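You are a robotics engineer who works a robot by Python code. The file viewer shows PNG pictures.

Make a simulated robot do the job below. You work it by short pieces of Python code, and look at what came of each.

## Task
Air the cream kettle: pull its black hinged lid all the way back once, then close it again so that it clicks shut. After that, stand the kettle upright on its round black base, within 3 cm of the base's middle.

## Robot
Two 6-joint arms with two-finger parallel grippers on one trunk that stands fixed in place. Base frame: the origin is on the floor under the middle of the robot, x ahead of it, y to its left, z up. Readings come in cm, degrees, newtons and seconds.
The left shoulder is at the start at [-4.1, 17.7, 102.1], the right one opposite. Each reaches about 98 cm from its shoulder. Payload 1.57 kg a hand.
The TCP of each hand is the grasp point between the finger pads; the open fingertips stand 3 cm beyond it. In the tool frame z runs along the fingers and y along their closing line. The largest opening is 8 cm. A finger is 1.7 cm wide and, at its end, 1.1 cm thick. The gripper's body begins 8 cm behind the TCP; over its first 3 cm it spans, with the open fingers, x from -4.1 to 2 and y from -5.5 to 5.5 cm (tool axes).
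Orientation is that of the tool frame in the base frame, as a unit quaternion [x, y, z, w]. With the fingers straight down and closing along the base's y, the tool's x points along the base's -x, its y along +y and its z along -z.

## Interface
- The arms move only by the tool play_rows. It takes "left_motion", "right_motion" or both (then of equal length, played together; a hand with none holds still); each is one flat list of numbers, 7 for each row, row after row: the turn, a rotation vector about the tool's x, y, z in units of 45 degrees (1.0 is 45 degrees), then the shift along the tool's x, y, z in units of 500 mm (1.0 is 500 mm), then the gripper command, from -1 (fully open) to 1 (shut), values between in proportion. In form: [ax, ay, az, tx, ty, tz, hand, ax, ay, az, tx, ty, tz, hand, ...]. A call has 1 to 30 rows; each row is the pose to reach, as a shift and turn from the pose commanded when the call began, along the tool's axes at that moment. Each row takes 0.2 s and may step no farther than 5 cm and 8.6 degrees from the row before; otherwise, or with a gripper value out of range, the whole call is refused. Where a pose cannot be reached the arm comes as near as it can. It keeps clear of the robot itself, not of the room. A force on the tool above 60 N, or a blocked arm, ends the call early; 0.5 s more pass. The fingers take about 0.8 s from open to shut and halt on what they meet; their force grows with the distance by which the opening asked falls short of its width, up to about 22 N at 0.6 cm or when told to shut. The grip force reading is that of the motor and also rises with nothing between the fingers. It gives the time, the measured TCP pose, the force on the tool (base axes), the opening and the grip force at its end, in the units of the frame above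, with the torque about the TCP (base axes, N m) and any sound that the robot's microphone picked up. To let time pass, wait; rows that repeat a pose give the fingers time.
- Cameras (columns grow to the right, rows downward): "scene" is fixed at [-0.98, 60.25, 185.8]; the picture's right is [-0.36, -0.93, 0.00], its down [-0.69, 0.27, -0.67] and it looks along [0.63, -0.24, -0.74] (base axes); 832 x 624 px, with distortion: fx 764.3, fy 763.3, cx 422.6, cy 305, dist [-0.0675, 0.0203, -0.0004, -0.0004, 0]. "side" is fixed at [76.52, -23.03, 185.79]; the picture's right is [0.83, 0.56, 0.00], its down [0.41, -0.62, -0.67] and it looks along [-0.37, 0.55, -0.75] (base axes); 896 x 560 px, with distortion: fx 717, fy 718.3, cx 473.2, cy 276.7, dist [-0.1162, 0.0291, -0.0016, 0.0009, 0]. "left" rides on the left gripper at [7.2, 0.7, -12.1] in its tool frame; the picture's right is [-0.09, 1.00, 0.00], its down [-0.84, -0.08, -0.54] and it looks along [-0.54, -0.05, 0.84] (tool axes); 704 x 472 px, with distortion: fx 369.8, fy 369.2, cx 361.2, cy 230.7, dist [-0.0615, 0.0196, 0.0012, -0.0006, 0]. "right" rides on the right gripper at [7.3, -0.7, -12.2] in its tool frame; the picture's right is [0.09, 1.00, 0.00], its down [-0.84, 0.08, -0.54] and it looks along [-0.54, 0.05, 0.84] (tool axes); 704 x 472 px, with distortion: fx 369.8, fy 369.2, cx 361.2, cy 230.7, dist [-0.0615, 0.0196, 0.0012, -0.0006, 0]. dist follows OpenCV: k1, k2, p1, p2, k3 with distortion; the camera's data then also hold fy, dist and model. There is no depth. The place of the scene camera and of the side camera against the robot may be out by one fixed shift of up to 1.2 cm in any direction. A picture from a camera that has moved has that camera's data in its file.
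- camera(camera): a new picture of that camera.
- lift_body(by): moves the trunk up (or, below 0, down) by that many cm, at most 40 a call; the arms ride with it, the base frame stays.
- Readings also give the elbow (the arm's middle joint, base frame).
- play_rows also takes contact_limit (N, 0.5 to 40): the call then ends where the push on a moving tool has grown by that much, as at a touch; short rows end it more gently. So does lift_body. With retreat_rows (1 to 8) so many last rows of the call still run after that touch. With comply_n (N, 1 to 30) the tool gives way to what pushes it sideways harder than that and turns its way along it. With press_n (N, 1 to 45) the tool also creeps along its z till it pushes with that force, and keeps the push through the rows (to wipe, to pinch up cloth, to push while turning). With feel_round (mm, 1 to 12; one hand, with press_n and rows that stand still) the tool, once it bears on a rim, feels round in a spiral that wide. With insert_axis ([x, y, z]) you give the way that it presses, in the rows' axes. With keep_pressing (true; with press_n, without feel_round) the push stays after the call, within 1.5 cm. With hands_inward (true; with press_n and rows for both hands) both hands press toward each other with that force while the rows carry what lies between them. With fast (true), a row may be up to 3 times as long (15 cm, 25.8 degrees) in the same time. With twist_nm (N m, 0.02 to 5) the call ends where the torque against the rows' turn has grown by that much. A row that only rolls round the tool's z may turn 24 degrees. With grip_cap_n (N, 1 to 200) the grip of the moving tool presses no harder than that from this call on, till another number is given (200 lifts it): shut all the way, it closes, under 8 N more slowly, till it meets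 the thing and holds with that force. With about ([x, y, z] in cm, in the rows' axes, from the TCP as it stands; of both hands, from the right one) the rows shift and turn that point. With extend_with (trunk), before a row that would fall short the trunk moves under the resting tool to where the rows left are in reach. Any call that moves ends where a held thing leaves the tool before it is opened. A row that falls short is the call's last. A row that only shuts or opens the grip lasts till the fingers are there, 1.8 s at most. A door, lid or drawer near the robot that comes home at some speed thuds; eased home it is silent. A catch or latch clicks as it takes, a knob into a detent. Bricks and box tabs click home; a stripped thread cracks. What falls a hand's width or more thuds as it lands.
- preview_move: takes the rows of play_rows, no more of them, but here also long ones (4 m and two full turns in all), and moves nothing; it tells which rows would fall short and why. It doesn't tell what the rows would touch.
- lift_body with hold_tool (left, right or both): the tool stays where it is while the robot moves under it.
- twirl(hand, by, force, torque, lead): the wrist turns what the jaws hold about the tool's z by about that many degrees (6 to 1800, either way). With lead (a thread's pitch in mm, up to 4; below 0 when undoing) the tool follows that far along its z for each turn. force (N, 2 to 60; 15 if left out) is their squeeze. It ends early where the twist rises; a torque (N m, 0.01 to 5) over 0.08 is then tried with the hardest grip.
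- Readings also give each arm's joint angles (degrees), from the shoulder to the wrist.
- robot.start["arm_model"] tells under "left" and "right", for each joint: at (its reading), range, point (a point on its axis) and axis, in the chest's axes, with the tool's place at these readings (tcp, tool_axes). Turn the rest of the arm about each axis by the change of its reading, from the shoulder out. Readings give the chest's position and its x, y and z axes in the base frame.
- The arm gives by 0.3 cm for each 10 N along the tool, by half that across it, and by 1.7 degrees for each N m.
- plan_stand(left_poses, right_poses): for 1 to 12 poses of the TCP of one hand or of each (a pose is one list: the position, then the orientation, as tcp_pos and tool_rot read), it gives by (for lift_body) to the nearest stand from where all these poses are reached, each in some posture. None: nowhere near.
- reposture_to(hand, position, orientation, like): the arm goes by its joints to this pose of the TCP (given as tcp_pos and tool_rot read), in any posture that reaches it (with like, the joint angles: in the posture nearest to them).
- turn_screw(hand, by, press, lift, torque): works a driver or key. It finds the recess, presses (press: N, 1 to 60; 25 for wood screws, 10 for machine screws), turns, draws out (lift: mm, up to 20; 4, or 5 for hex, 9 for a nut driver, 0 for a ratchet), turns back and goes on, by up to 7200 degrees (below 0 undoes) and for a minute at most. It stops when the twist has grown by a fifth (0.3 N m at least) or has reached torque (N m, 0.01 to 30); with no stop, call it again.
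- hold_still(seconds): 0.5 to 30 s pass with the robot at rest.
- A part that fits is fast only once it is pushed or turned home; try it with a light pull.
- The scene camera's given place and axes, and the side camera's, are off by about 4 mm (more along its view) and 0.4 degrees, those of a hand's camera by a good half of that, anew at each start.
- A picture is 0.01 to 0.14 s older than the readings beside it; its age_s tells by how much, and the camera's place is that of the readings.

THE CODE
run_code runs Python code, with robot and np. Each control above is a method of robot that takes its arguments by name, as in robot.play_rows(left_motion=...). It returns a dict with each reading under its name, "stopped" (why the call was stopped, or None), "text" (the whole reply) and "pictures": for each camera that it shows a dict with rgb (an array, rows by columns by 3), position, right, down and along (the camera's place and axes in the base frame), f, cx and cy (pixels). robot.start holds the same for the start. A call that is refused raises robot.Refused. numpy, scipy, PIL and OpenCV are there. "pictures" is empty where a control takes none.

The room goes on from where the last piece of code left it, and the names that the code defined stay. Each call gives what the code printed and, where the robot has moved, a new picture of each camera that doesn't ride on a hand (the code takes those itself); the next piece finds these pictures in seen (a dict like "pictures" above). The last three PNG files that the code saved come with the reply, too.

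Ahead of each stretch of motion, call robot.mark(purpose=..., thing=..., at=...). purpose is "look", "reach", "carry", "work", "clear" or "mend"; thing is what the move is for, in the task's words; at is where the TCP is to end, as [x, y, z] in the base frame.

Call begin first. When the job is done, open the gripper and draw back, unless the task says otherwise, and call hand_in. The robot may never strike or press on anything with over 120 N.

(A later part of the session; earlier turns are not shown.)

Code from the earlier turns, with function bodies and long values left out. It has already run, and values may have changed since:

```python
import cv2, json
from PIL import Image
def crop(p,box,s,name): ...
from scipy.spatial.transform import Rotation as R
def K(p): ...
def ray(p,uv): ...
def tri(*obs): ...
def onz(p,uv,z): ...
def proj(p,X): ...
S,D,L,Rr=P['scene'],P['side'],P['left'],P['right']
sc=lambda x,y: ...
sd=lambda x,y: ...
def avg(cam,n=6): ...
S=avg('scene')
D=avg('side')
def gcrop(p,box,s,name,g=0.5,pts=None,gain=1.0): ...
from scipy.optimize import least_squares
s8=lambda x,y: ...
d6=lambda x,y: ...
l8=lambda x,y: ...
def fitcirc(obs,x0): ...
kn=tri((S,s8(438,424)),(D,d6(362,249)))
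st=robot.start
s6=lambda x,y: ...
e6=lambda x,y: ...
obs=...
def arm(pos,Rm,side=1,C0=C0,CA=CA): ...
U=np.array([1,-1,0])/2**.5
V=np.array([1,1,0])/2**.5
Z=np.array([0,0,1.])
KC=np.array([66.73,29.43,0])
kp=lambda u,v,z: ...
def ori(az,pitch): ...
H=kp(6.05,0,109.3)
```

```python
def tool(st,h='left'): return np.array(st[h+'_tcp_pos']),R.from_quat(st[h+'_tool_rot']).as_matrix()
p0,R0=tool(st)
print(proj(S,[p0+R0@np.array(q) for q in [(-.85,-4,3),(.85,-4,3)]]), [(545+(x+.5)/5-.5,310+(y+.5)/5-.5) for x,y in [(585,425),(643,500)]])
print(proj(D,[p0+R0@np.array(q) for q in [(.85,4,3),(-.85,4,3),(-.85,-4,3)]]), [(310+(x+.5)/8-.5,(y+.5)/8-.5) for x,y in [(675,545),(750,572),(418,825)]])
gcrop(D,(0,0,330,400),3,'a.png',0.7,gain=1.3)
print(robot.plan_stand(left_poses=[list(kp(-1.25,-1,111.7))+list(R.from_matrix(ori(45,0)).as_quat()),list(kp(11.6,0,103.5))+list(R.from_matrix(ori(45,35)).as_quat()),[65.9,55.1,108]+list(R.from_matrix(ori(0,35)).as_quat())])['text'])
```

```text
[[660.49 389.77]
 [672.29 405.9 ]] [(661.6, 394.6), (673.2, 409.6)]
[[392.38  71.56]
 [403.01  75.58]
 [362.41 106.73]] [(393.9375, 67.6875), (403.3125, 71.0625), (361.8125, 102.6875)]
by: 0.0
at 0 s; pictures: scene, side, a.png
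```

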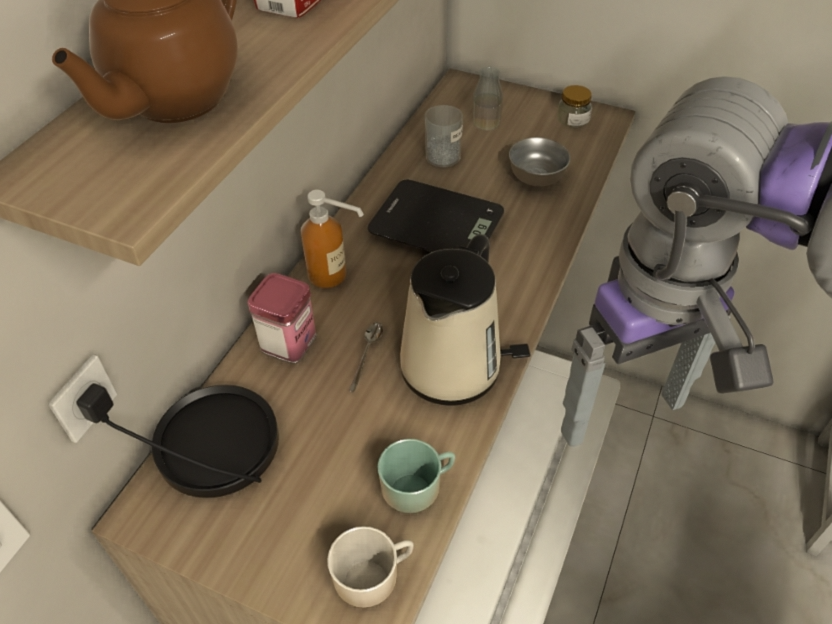

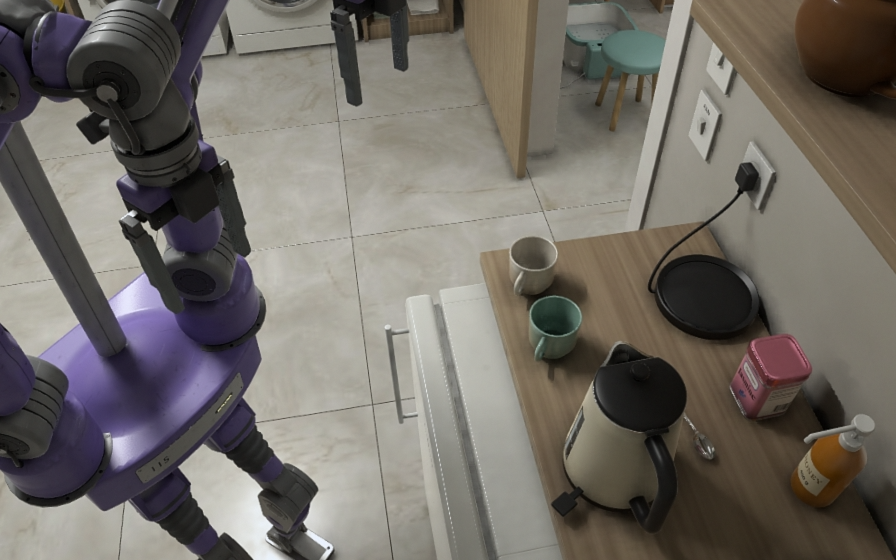

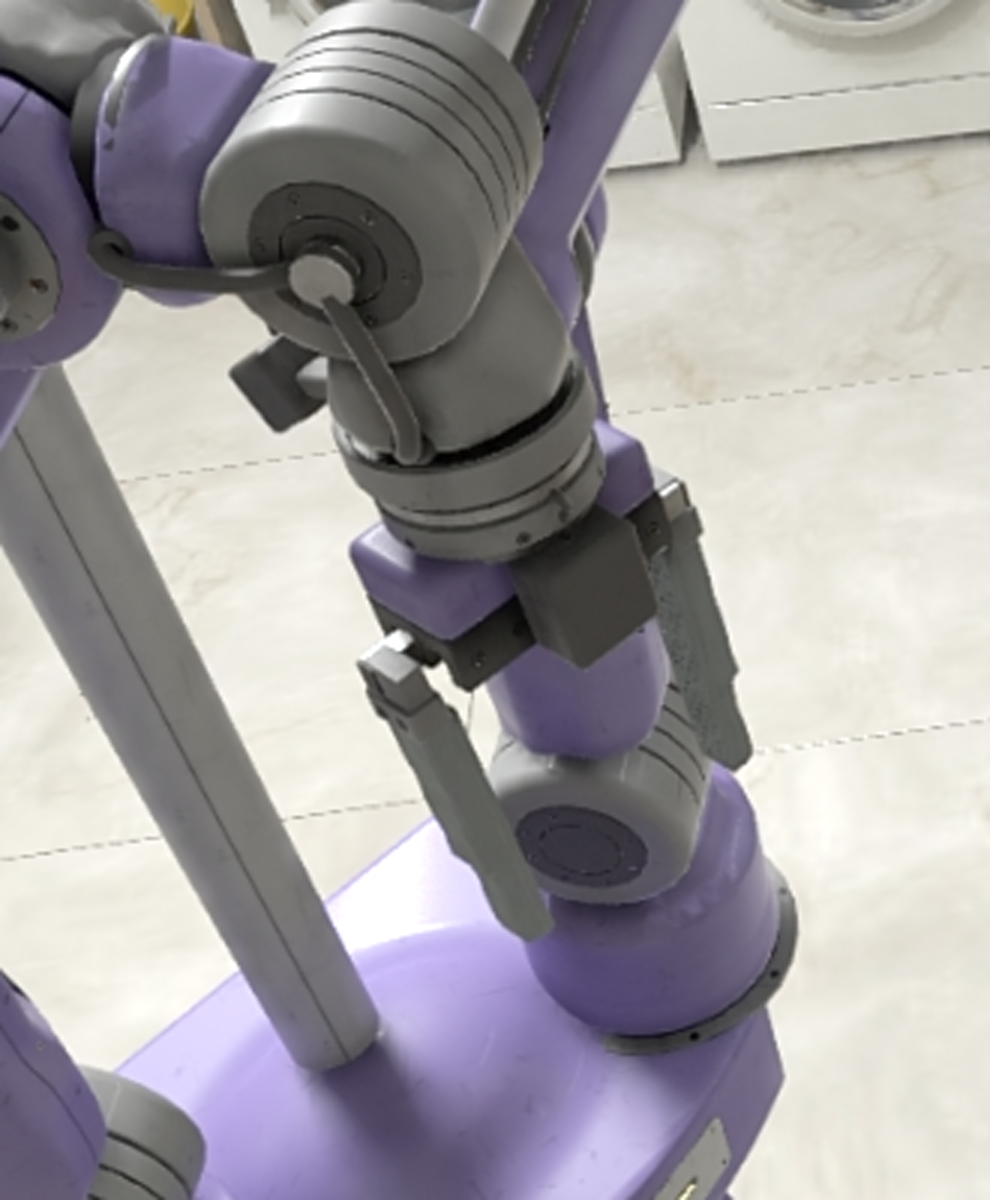

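```python
from scipy.spatial.transform import Slerp
g_of=lambda w:float(np.clip(1-2*w/8,-1,1))
def rows(poses,ref=None):
    p0,R0=ref if ref is not None else tool(st);out=[]
    for p,Rm,g in poses:
        out+=list(R.from_matrix(R0.T@Rm).as_rotvec()/np.radians(45))+list(R0.T@(p-p0)/50)+[g]
    return [float(x) for x in out]
def ease(n): t=np.arange(1,n+1)/n;return t*t*(3-2*t)
def bez(cp,t):
    cp=[np.array(c,float) for c in cp]
    while len(cp)>1: cp=[a*(1-t)+b*t for a,b in zip(cp,cp[1:])]
    return cp[0]
def slerp(A,B,t): return Slerp([0,1],R.from_matrix([A,B]))(float(np.clip(t,0,1))).as_matrix()
def steps(poses):
    p,Rm=tool(st);o=[]
    for q,Q,g in poses:
        o.append((np.linalg.norm(q-p),np.degrees(R.from_matrix(Rm.T@Q).magnitude())));p,Rm=q,Q
    return np.max(o,0)
def clear_right(pts):
    sam=np.concatenate([np.linspace(pts[0],pts[1],20),np.linspace(pts[1],pts[2],8)])
    rs=np.concatenate([np.linspace([28.55,6.4,132.4],[28.55,6.4,160],20),np.linspace([24.5,5,145],[24.5,5,160],8)])
    return np.linalg.norm(sam[:,None]-rs[None],axis=2).min()
KC=np.array([66.95,28.9,0])
tgt=kp(-1.25,-6.5,115.3);Rt=ori(45,18)
path=[(bez([p0,p0+[16,2,-8],tgt-4*V+[-6,2,4],tgt],t),slerp(R0,Rt,t),-1+t*(g_of(4.6)+1)) for t in ease(20)]
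print(steps(path))
for q,Q,g in path[::2]+path[-1:]:
    j,pts=arm(q,Q);print(q,j,round(clear_right(pts),1))
print(robot.preview_move(left_motion=rows(path))['text'])
```

```text
[3.6  6.22]
[ 25.14  33.33 138.67] [ 35.09   1.57  30.6    3.72  84.17 -34.77] 23.3
[ 27.66  33.52 137.35] [ 32.85  -0.31  34.81   4.13  80.14 -30.55] 22.9
[ 31.99  33.37 134.87] [ 28.23  -3.55  42.19   3.54  72.81 -22.21] 21.8
[ 37.35  32.45 131.48] [21.21 -7.03 51.77 -0.41 63.41 -9.34] 20.1
[ 43.04  30.73 127.57] [ 12.63  -9.04  62.86 -10.21  54.35   8.66] 16.9
[ 48.48  28.61 123.64] [  4.25  -7.92  74.74 -26.    48.7   30.59] 13.3
[ 53.26  26.74 120.23] [ -2.22  -3.34  86.09 -43.52  47.66  51.86] 10.2
[ 57.11  25.57 117.68] [ -6.15   3.17  95.16 -57.96  49.48  68.17] 8.4
[ 59.83  25.16 116.11] [ -7.96   9.17 100.97 -67.7   51.8   78.69] 8.6
[ 61.28  25.17 115.39] [ -8.53  12.76 103.66 -72.68  53.26  83.95] 9.0
[ 61.47  25.19 115.3 ] [ -8.59  13.25 103.99 -73.33  53.47  84.63] 9.0
every row is in reach
at 0 s; pictures: scene, side
```

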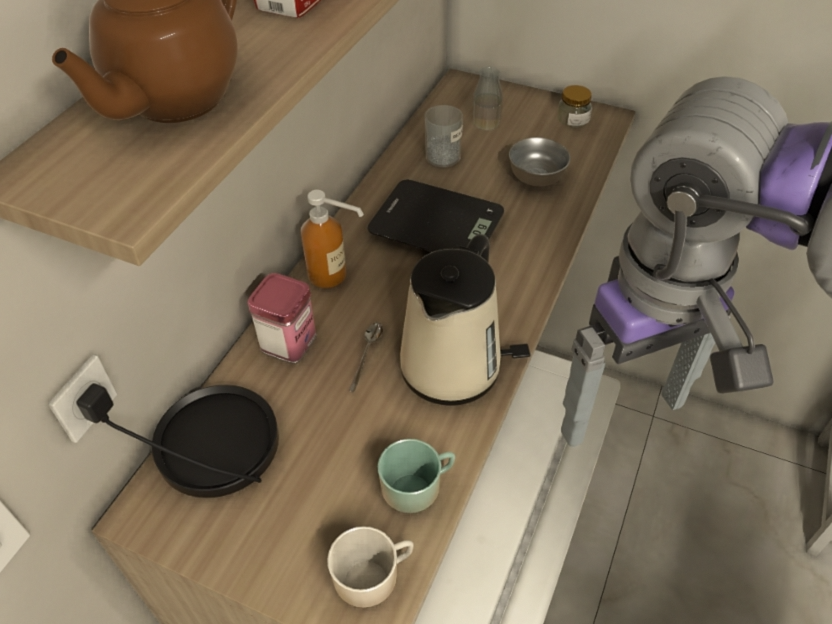

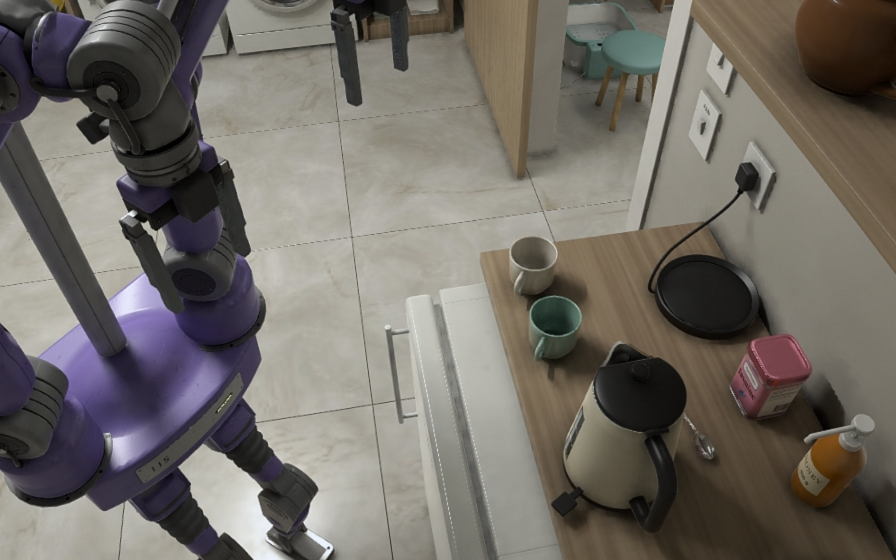

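```python
tgt=kp(-1.25,-5.5,114.5);Rt=ori(45,16)
path=[(bez([p0,p0+[18,3,-9],tgt-3*V+[-5,3,2],tgt],t),slerp(R0,Rt,t**1.25),-1+t*(g_of(4.6)+1)) for t in ease(20)]
print(steps(path),min(clear_right(arm(q,Q)[1]) for q,Q,g in path))
print(robot.preview_move(left_motion=rows(path))['text'])
robot.mark(purpose='reach',thing="kettle's lid knob",at=list(map(float,kp(-1.25,-1,111.7))))
st=robot.play_rows(left_motion=rows(path));print(st['text'])
L1=avg('left');Image.fromarray(L1['rgb']).resize((1408,944),Image.LANCZOS).save('a.png')
```

```text
[3.79 6.87] 9.561346975725051
every row is in reach
t: 4.4
left_tcp_pos: [62.07, 25.64, 114.74]
left_tool_rot: [-0.303, 0.739, 0.228, 0.557]
left_ft_force: [0.6, 0.5, -0.4]
left_ft_torque: [0.0, 0.01, 0.0]
left_finger_gap: 4.68
left_grip_force: 0.1
left_joint angles: [-7.9, 14.7, 0.0, 106.2, -75.7, 52.3, 85.9]
left_elbow: [8.17, 16.66, 133.83]
right_tcp_pos: [28.55, 0.89, 135.42]
right_tool_rot: [0.0, 1.0, 0.0, 0.0]
right_ft_force: [-0.4, 0.1, -0.1]
right_ft_torque: [-0.03, -0.02, 0.02]
right_finger_gap: 8.0
right_grip_force: 0.0
right_joint angles: [-35.2, 3.2, 0.0, 39.4, -3.8, 84.6, 35.3]
right_elbow: [1.6, -16.56, 135.71]
left joints allow a turn about the tool's z of: [250.0, -80.0]
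trunk travel left (down, up): [-30.0, 2.7]
chest position: [-7.0, -0.03, 102.35]
chest axes: [[0.9935, 0.0, -0.1137], [0.0, 1.0, 0.0], [0.1137, 0.0, 0.9935]]
at 4 s; pictures: scene, side, a.png
```

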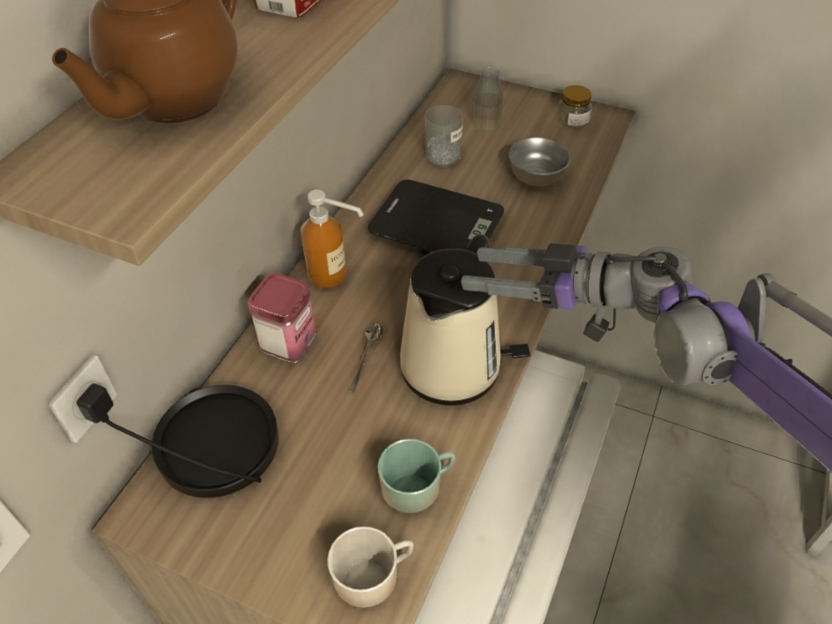

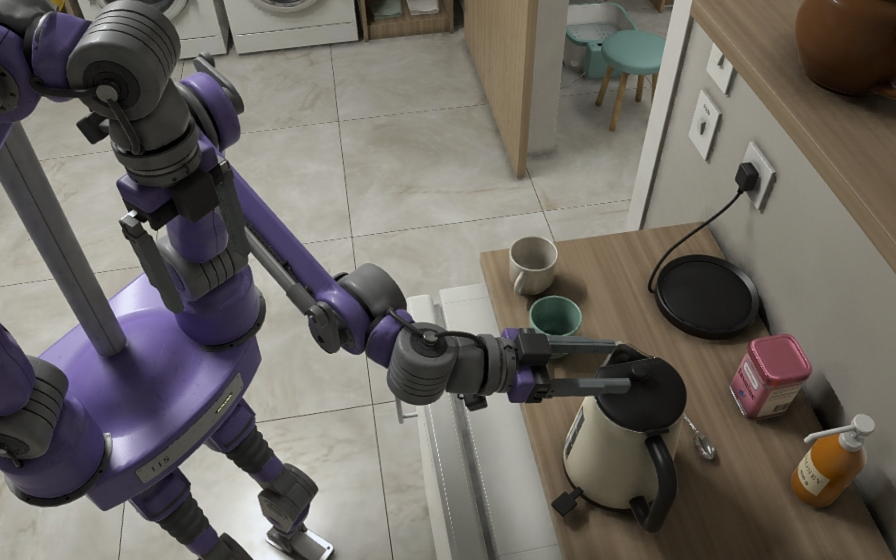

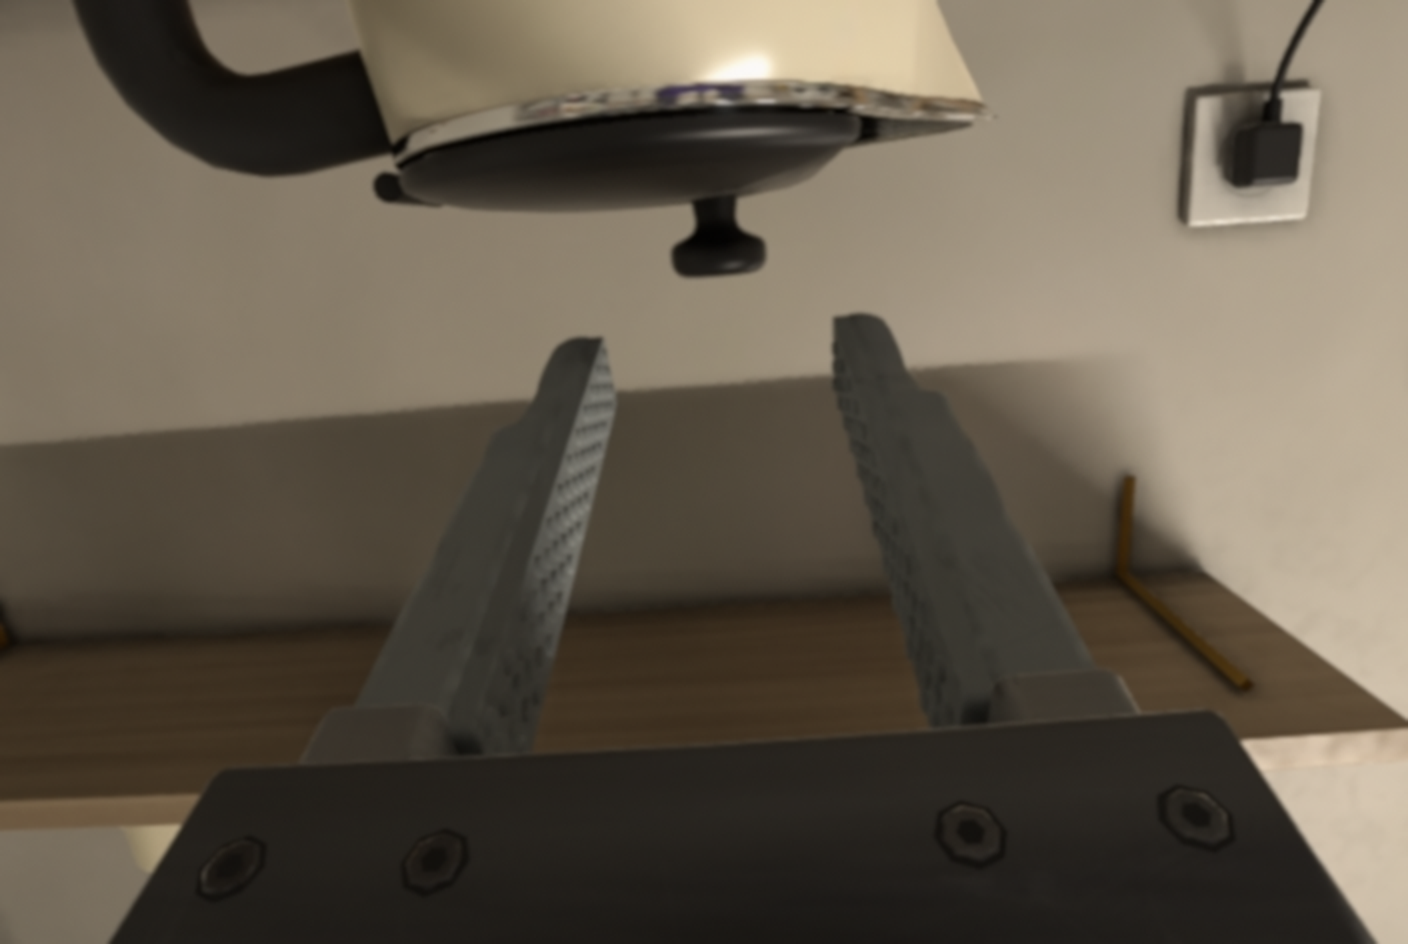

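```python
S1=avg('scene');D1=avg('side')
p1,R1=tool(st)
h2=lambda x,y:((x+.5)/2-.5,(y+.5)/2-.5)
tips=lambda p,Rm,w:[p+Rm@np.array([x,y*w/2,3]) for y in (-1,1) for x in (.85,-.85)]
print(proj(L1,tips(p1,R1,4.68))*2+.5)
print(proj(L,tips(p0,R0,8.01))*2+.5)
def uvz(X): X=np.array(X)-KC;return np.array([X@U,X@V,X[2]])
def onv(p,uv,v):
    o,d=ray(p,uv);return uvz(o+d*(v-(o-KC)@V)/(d@V))
print('cam',uvz(L1['position']),'tcp',uvz(p1))
for n,q,v in [('knob L',(671,257),0),('knob R',(767,251),0),('top',(720,276),0),('stem foot',(714,198),0),('hinge',(387,186),-1.5),('spout',(993,117),0),('handle top',(275,176),0),('handle under',(250,76),0),('h out',(75,0),0),('h in',(187,0),0),('body',(352,0),0)]:
    print(n,onv(L1,h2(*q),v))
print(uvz(tri((L1,h2(719,254)),(L,l8(503,428)))[0]))
gcrop(S1,(430,230,530,310),10,'a.png',0.7,pts=tips(p1,R1,4.68),gain=1.5)
gcrop(D1,(580,325,680,405),10,'b.png',0.7,pts=tips(p1,R1,4.68),gain=1.5)
gcrop(L1,(170,30,470,220),4,'c.png',0.7,pts=tips(p1,R1,4.68),gain=1.5)
```

```text
[[615.28 340.91]
 [627.46 408.26]
 [828.09 322.86]
 [829.26 391.99]]
[[547.54 347.07]
 [563.4  412.83]
 [907.19 314.83]
 [904.63 383.75]]
cam [ -1.83 -19.37 111.18] tcp [ -1.15  -5.76 114.74]
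knob L [  0.11  -0.   111.46]
knob R [ -2.33   0.   111.52]
top [ -1.09   0.   112.04]
stem foot [ -1.11  -0.   110.13]
hinge [  6.44  -1.5  109.2 ]
spout [ -8.01   0.   108.8 ]
handle top [ 10.03   0.   108.48]
handle under [ 10.09  -0.   106.09]
h out [ 14.09   0.   103.92]
h in [ 11.25   0.   104.24]
body [  7.14  -0.   104.73]
[ -0.95   0.16 111.64]
at 4 s; pictures: a.png, b.png, c.png
```

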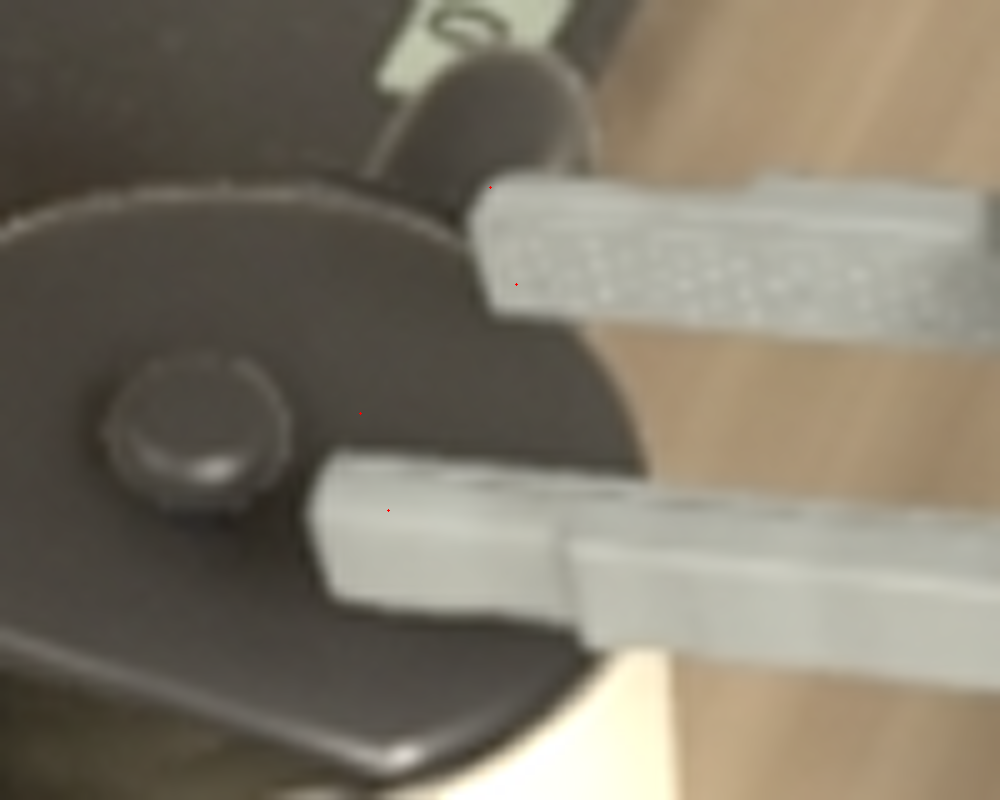

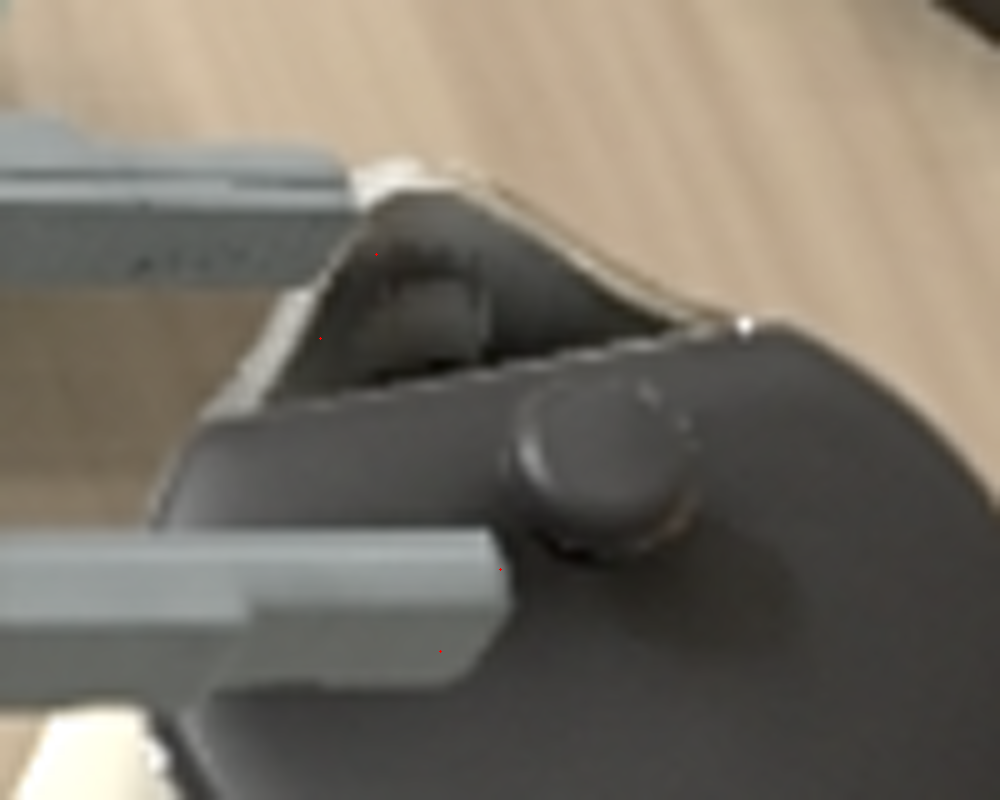

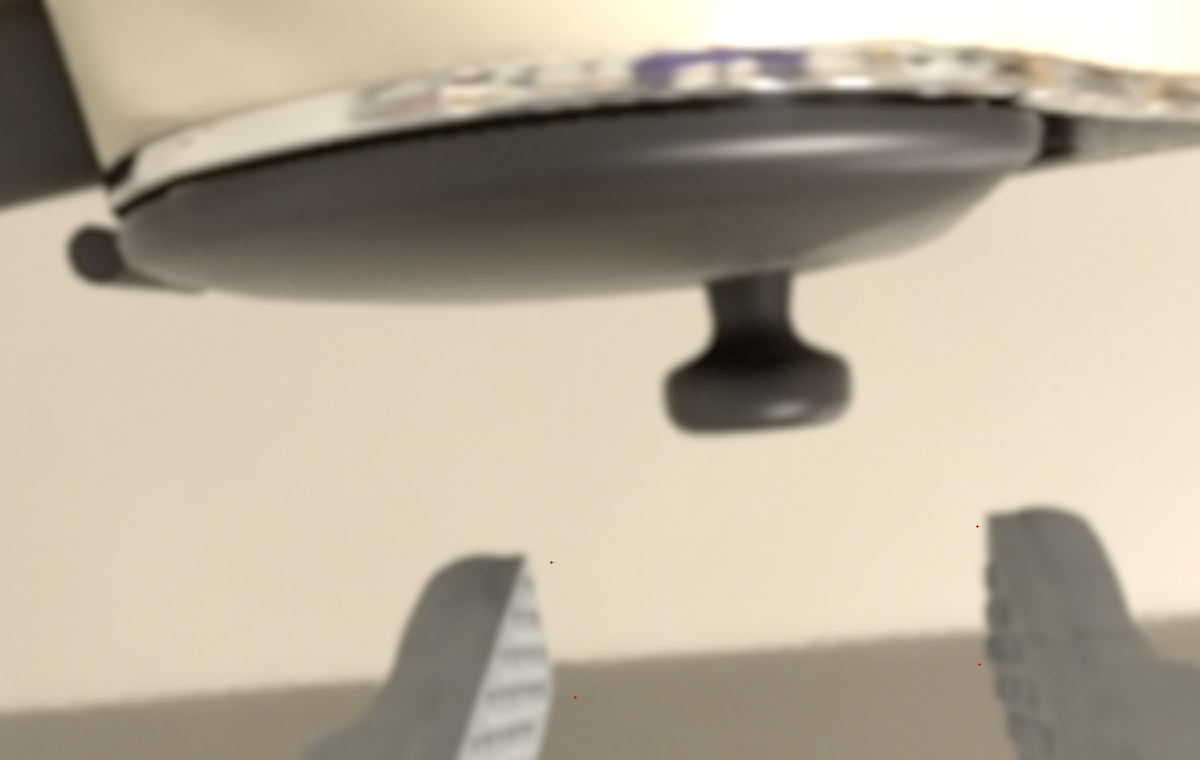

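```python
def cor(p,du,dv): q=dict(p);q['cx']=p['cx']+du;q['cy']=p['cy']+dv;return q
cS=lambda p:cor(p,-2.2,3.4);cD=lambda p:cor(p,-1.4,-4.4);cL=lambda p:cor(p,-2.2,-1.8)
Sc,Dc,L1c=cS(S),cD(D),cL(L1)
X,e=tri((Sc,s8(438,424)),(Dc,d6(362,249)));print(uvz(X),e)
X,e=tri((Sc,s8(438,424)),(Dc,d6(362,249)),(L1c,h2(719,255)));print(uvz(X),e)
X,e=tri((Dc,d6(397,621)),(L1c,h2(387,186)));print('hinge near',uvz(X),e,uvz(onz(Dc,d6(533,598),X[2])))
obs=[(Sc,s8(*q)) for q in [(132,470),(160,370),(220,305),(320,250),(450,232),(560,240),(740,340),(785,410),(798,480),(780,570),(720,645),(650,690),(145,545)]]+[(Dc,d6(*q)) for q in [(100,255),(85,330),(110,440),(180,530),(270,585),(350,603),(570,550),(620,480),(638,390),(615,295),(560,225),(500,182)]]
x,e=fitcirc(obs,[67,29,109,6]);print(uvz(x[:3]),x[3],e)
print('handle',uvz(tri((Sc,s8(690,175)),(Dc,d6(525,900)))[0]))
print('spout',uvz(tri((Sc,sc(312,550)[1]),(Dc,sd(450,108)[1]),(L1c,h2(993,117)))[0]))
for q in [(205,680),(235,850),(280,1000)]: print('bar',onv(Rr,(410+(q[0]+.5)/8-.5,240+(q[1]+.5)/8-.5),0))
for q in [(440,660),(490,770),(520,880),(520,990),(480,1080),(440,1165)]: print('bar side',onv(Dc,d6(*q),0))
```

```text
[ -1.12   0.24 111.72] [0. 0.]
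[ -1.15   0.26 111.67] [0.06 0.01 0.07]
hinge near [  6.29  -1.26 109.36] [0.18 0.18] [  6.21   1.74 109.36]
[  0.19   0.16 109.53] 5.8821765499700245 0.19987606960423587
handle [ 11.42   0.1  106.95]
spout [ -7.9    0.08 108.98]
bar [12.43  0.   95.68]
bar [ 12.61   0.   100.96]
bar [ 12.31  -0.   105.37]
bar side [  6.38  -0.   107.78]
bar side [  9.08  -0.   108.11]
bar side [ 11.18   0.   107.41]
bar side [ 12.52   0.   105.17]
bar side [ 12.65  -0.   101.05]
bar side [12.72 -0.   96.73]
at 4 s; pictures: none, as the robot has not moved
```

```python
r=robot.camera(camera='left');print(r['text']);print(r['pictures']['left']['position'],L1['position'],p1+R1@np.array([7.2,.7,-12.1]),tgt)
print(R0.T@(L['position']-p0),R1.T@(L1['position']-p1))
print(np.degrees(R.from_matrix(Rt.T@R1).as_rotvec()))
G=kp(-1.17,-0.8,111.55);RG=ori(45,0);H=kp(6.3,0,109.3)
def lidpose(a):
    Q=R.from_rotvec(V*np.radians(a)).as_matrix();return H+Q@(G-H),Q@RG
print(robot.preview_move(left_motion=rows([(*lidpose(a),0) for a in range(0,131,10)]))['text'])
```

```text
taken
[ 51.96  16.5  111.18] [ 51.96  16.5  111.18] [ 51.88  16.58 111.15] [ 62.18  25.89 114.5 ]
[  7.27   0.55 -12.25] [  7.18   0.58 -12.11]
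[0.43 0.   0.09]
every row is in reach
at 4 s; pictures: scene, side
```

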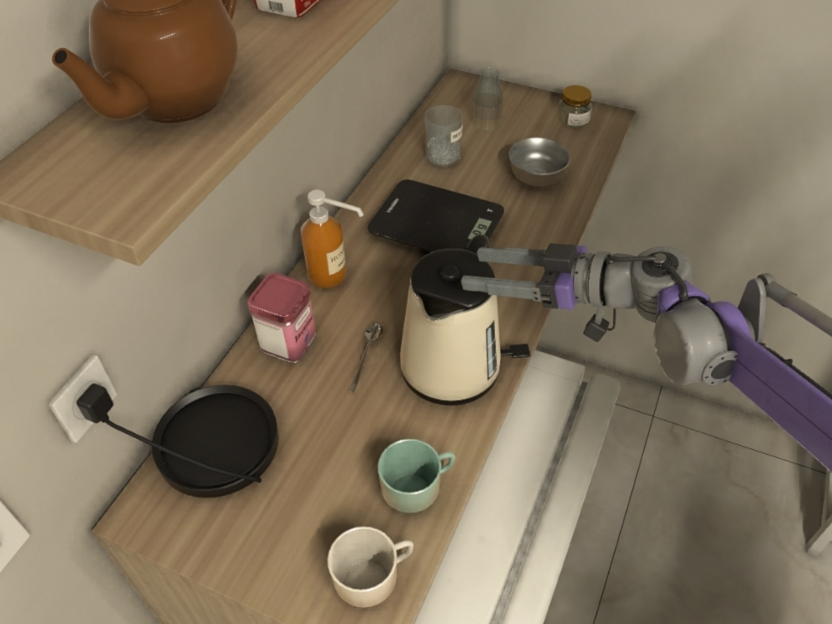

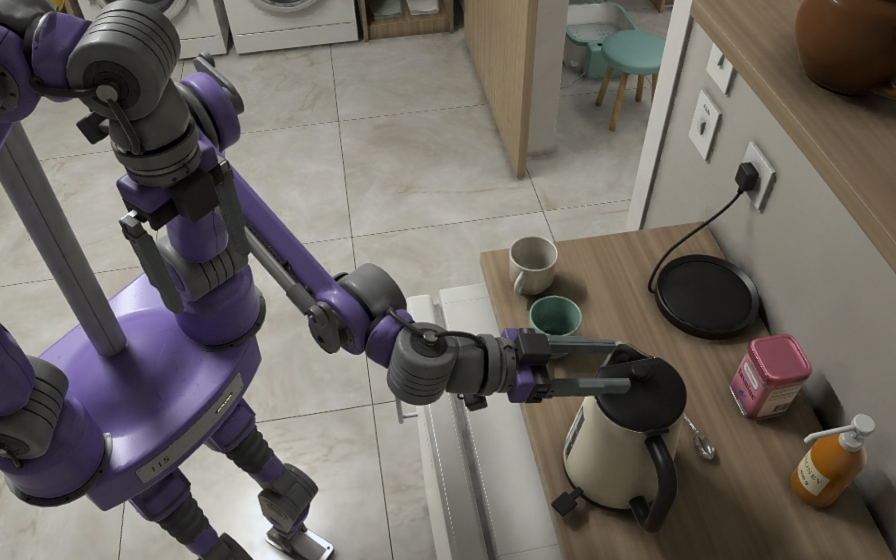

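```python
def show(st):
    p,Rm=tool(st)
    print('uvz',uvz(p),'stopped',st['stopped'])
    print('\n'.join(l for l in st['text'].split('\n') if not l.startswith(('right_','chest','trunk','left_elbow','left joints'))))
p1,R1=tool(st)
path=[(bez([p1,G-2*V+0.8*Z,G],t),slerp(R1,RG,t),g_of(4.6-1.0*t)) for t in ease(8)]
st=robot.play_rows(left_motion=rows(path));show(st)
S2=avg('scene',3);D2=avg('side',3)
gcrop(S2,(400,220,540,330),7,'a.png',0.7,gain=1.5)
gcrop(D2,(560,325,700,445),7,'b.png',0.7,gain=1.5)
```

```text
uvz [ -1.22  -0.81 111.54] stopped None
t: 6.6
left_tcp_pos: [65.51, 29.19, 111.54]
left_tool_rot: [-0.27, 0.654, 0.272, 0.653]
left_ft_force: [-1.4, 0.6, 0.1]
left_ft_torque: [0.0, 0.01, 0.0]
left_finger_gap: 3.53
left_grip_force: 0.1
left_joint angles: [-4.4, 26.1, 0.0, 118.8, -96.0, 49.8, 98.4]
at 7 s; pictures: scene, side, a.png, b.png
```

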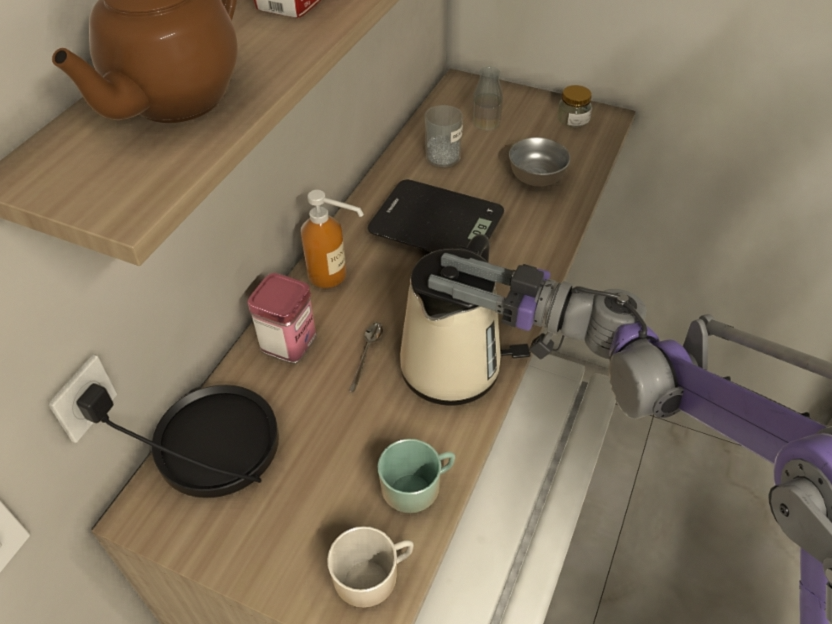

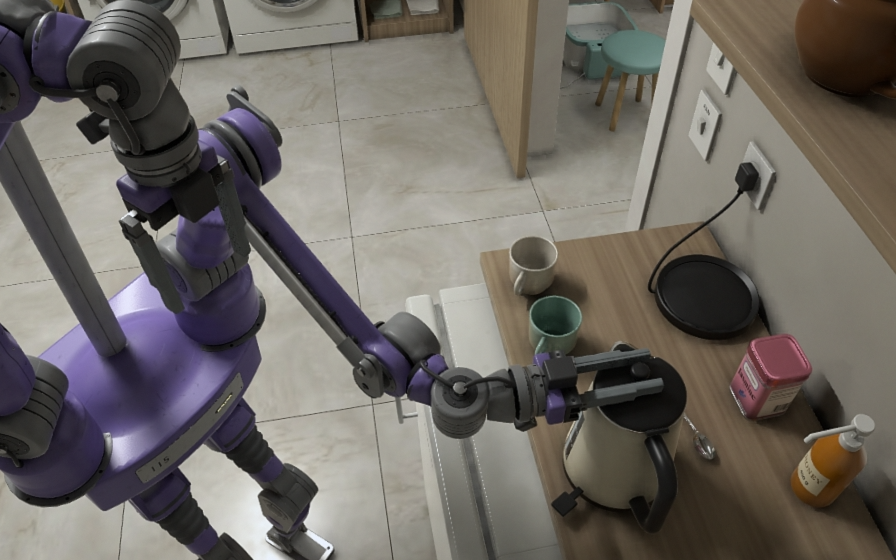

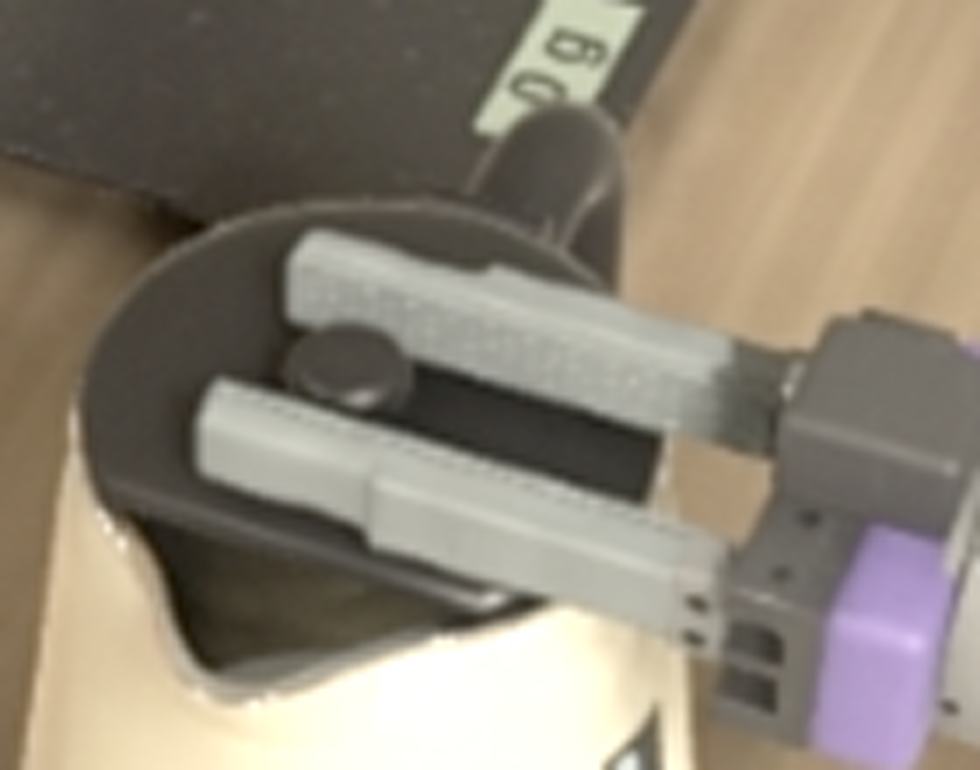

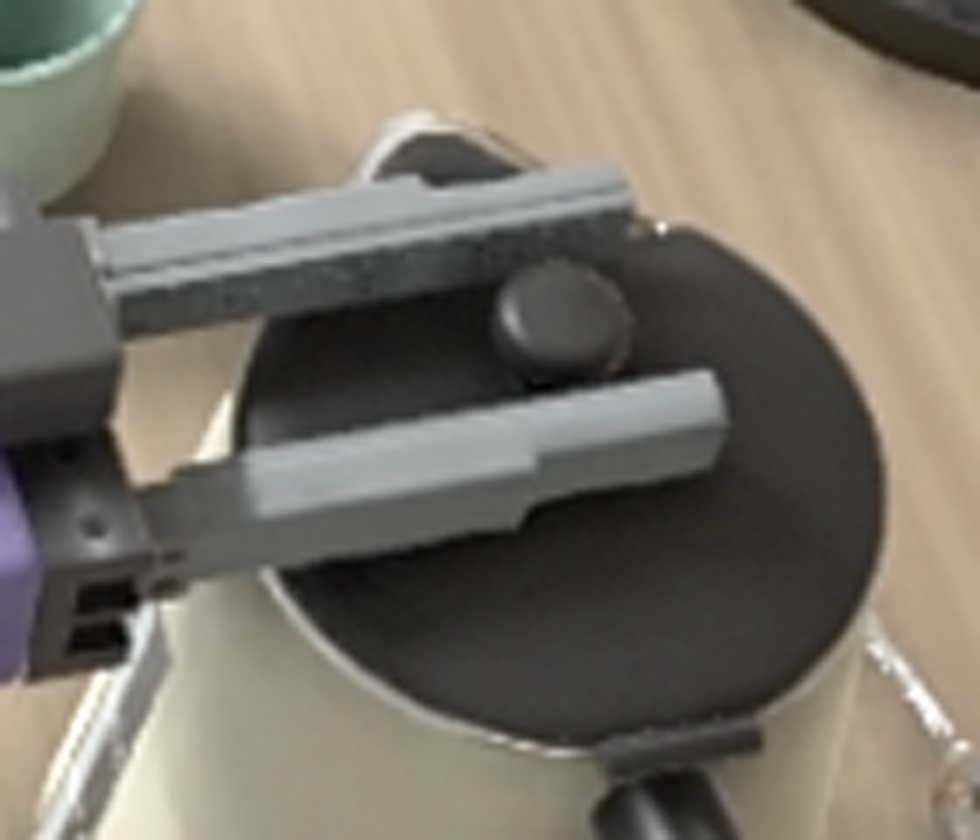

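```python
L2=avg('left',3)
st=robot.play_rows(left_motion=[0,0,0,0,0,0,1]);show(st)
assert 1.8<st['left_finger_gap']<2.9
G,RG=tool(st)
robot.mark(purpose='work',thing="kettle's lid",at=list(map(float,lidpose(90)[0])))
st=robot.play_rows(left_motion=rows([(*lidpose(a),1) for a in (1.5,4,7,10,12)]),contact_limit=14);show(st)
def look():
    global S3,D3,L3
    S3=avg('scene',3);D3=avg('side',3);L3=avg('left',2)
    gcrop(S3,(380,180,560,420),4,'a.png',0.7,gain=1.3)
    gcrop(D3,(540,310,740,550),4,'b.png',0.7,gain=1.3)
    gcrop(L3,(0,0,704,472),1.5,'c.png',0.8)
look()
```

```text
uvz [ -1.24  -0.81 111.54] stopped None
t: 7.2
left_tcp_pos: [65.5, 29.21, 111.54]
left_tool_rot: [-0.271, 0.654, 0.272, 0.652]
left_ft_force: [-0.1, -0.2, -0.8]
left_mean force: [-0.59, 0.75, 0.1]
left_ft_torque: [-0.01, -0.03, 0.03]
left_finger_gap: 2.32
left_grip_force: 21.9
left_joint angles: [-4.4, 26.1, 0.0, 118.8, -96.0, 49.8, 98.5]
uvz [ -0.7   -0.76 113.02] stopped None
t: 8.7
left_tcp_pos: [65.92, 28.86, 113.02]
left_tool_rot: [-0.203, 0.677, 0.339, 0.621]
left_ft_force: [-3.1, 0.8, 0.0]
left_ft_torque: [0.06, 0.02, -0.05]
left_finger_gap: 2.32
left_grip_force: 22.0
left_joint angles: [-4.8, 25.4, 0.0, 116.1, -96.0, 50.3, 86.6]
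at 9 s; pictures: scene, side, a.png, b.png, c.png
```

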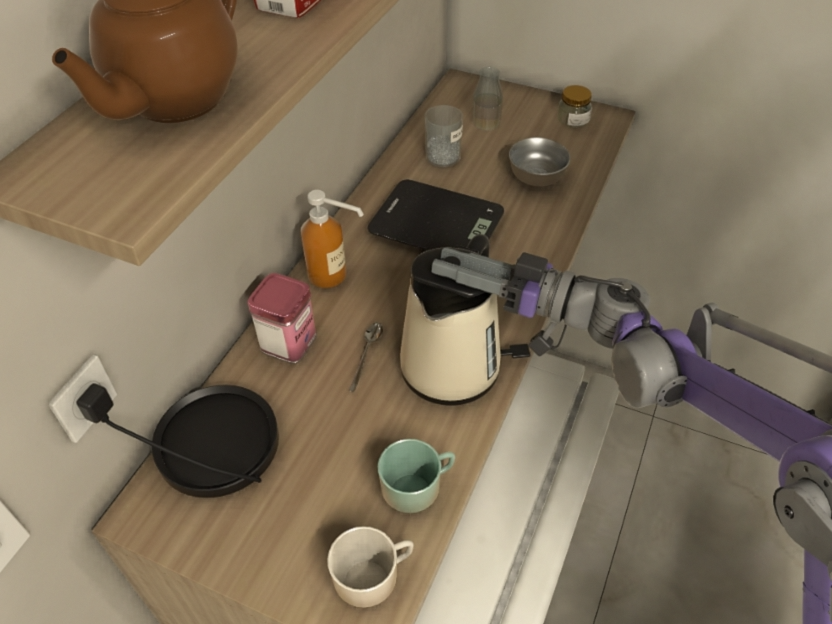

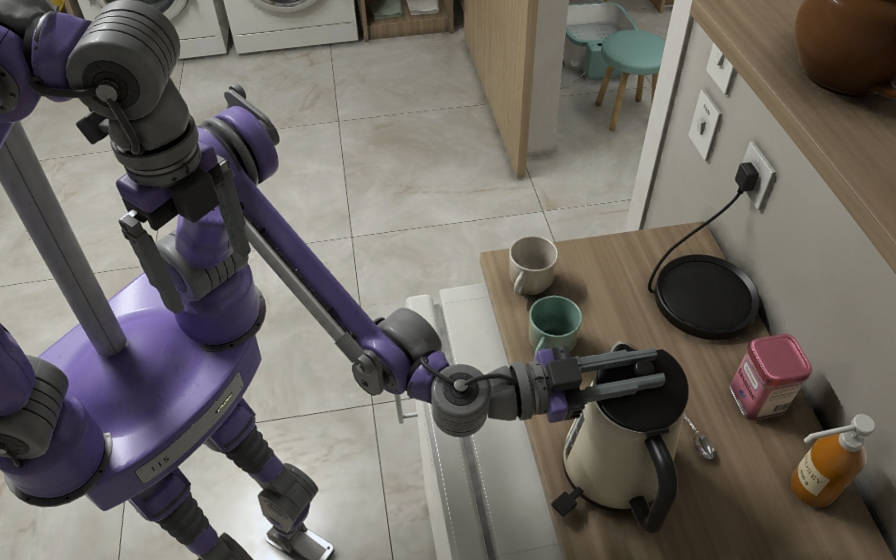

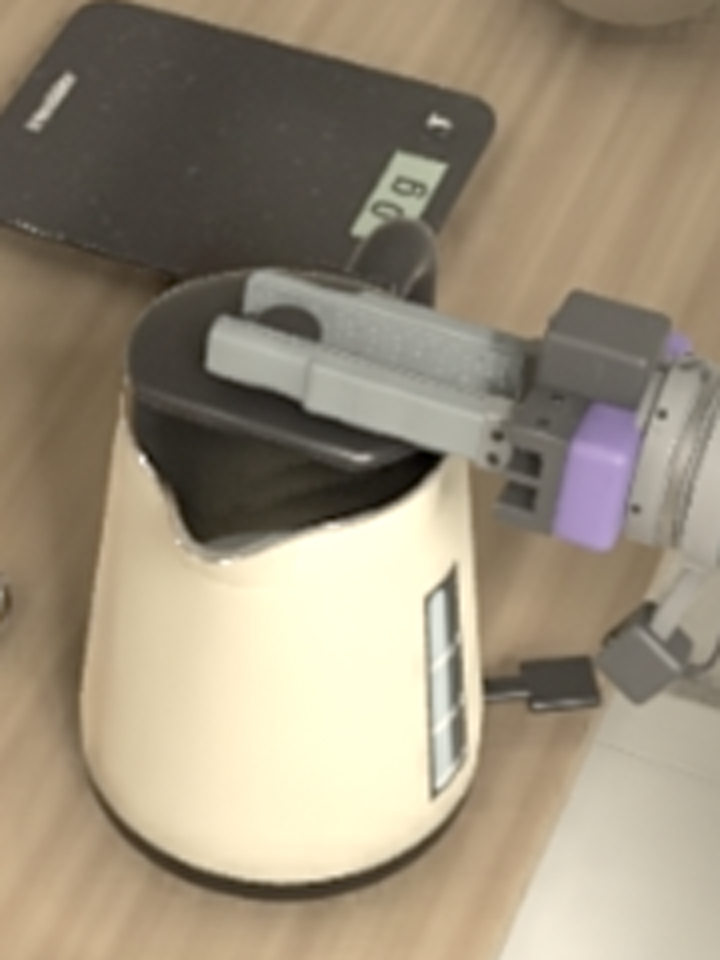

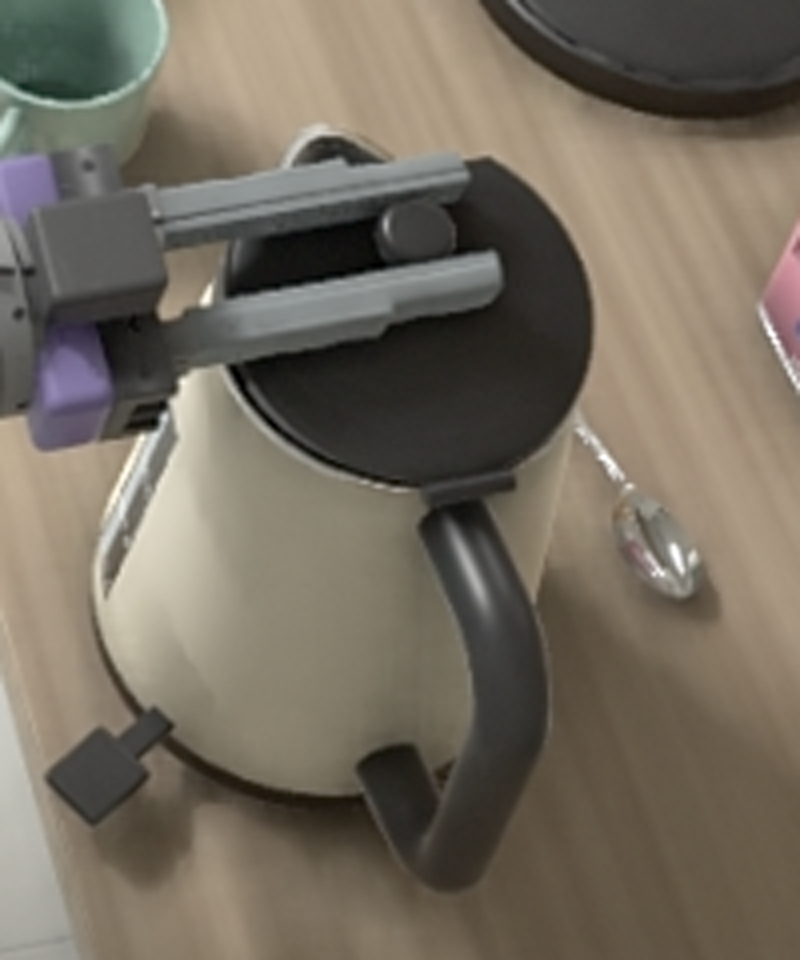

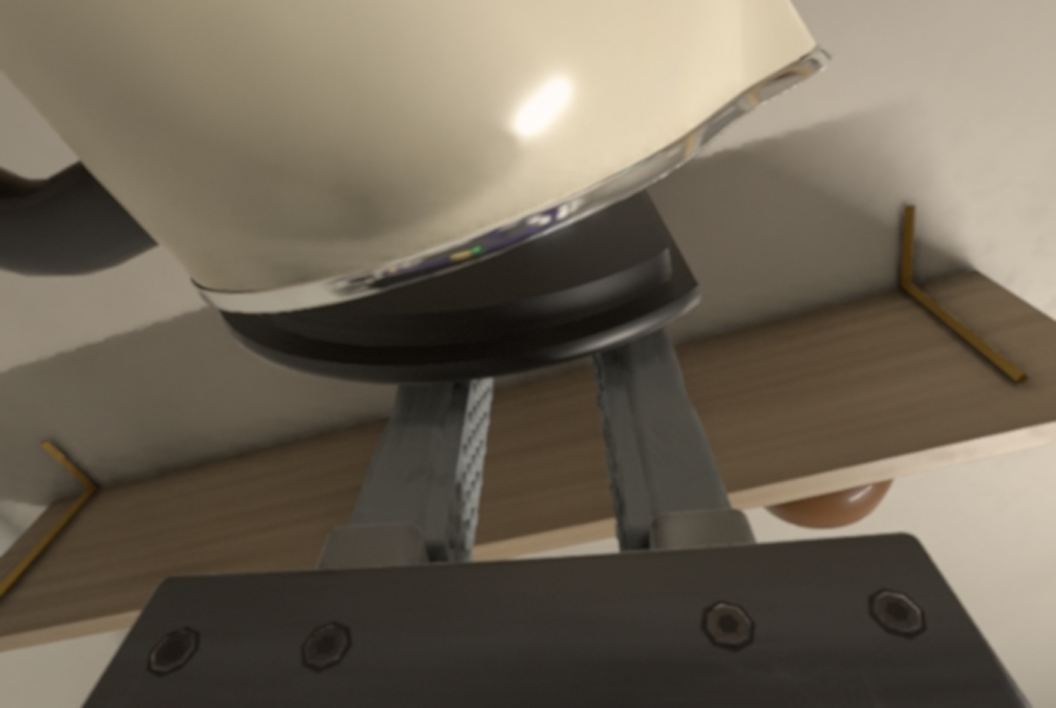

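```python
def shift(A,B,box):
    a=cv2.cvtColor(A['rgb'],cv2.COLOR_RGB2GRAY).astype(np.float32);b=cv2.cvtColor(B['rgb'],cv2.COLOR_RGB2GRAY).astype(np.float32)
    m=14;s=6
    t=cv2.resize(a[box[1]:box[3],box[0]:box[2]],None,fx=s,fy=s,interpolation=cv2.INTER_CUBIC)
    im=cv2.resize(b[box[1]-m:box[3]+m,box[0]-m:box[2]+m],None,fx=s,fy=s,interpolation=cv2.INTER_CUBIC)
    r=cv2.matchTemplate(im,t,cv2.TM_CCOEFF_NORMED);_,v,_,l=cv2.minMaxLoc(r)
    return np.array([l[0]/s-m,l[1]/s-m,v])
def track():
    print('spout',shift(S,S3,(420,306,448,326)),'foot',shift(S,S3,(404,378,490,410)),'| side handle',shift(D,D3,(632,495,680,535)),'switch',shift(D,D3,(548,485,586,520)))
def ang(): return float(np.degrees(R.from_matrix(tool(st)[1]@RG.T).as_rotvec()@V))
track();print(ang())
st=robot.play_rows(left_motion=rows([(*lidpose(a),1) for a in np.linspace(12,70,17)[1:]],ref=lidpose(12)),contact_limit=10);show(st)
look();track();print(ang(),uvz(lidpose(ang())[0]))
```

```text
spout [0. 0. 1.] foot [0. 0. 1.] | side handle [-0.17  0.17  0.95] switch [0.   0.   0.99]
11.80198751864311
uvz [  5.78  -0.79 117.08] stopped None
t: 12.3
left_tcp_pos: [70.48, 24.25, 117.08]
left_tool_rot: [0.15, 0.69, 0.599, 0.378]
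left_ft_force: [-0.7, 0.6, 0.6]
left_ft_torque: [-0.03, 0.17, 0.01]
left_finger_gap: 2.32
left_grip_force: 21.4
left_joint angles: [-9.0, 30.0, 0.0, 104.8, -95.8, 54.8, 27.9]
spout [0.   0.33 0.99] foot [0.17 0.   1.  ] | side handle [0.17 0.   0.98] switch [0.17 0.33 0.99]
69.87423264959622 [  5.81  -0.81 117.15]
at 12 s; pictures: scene, side, a.png, b.png, c.png
```

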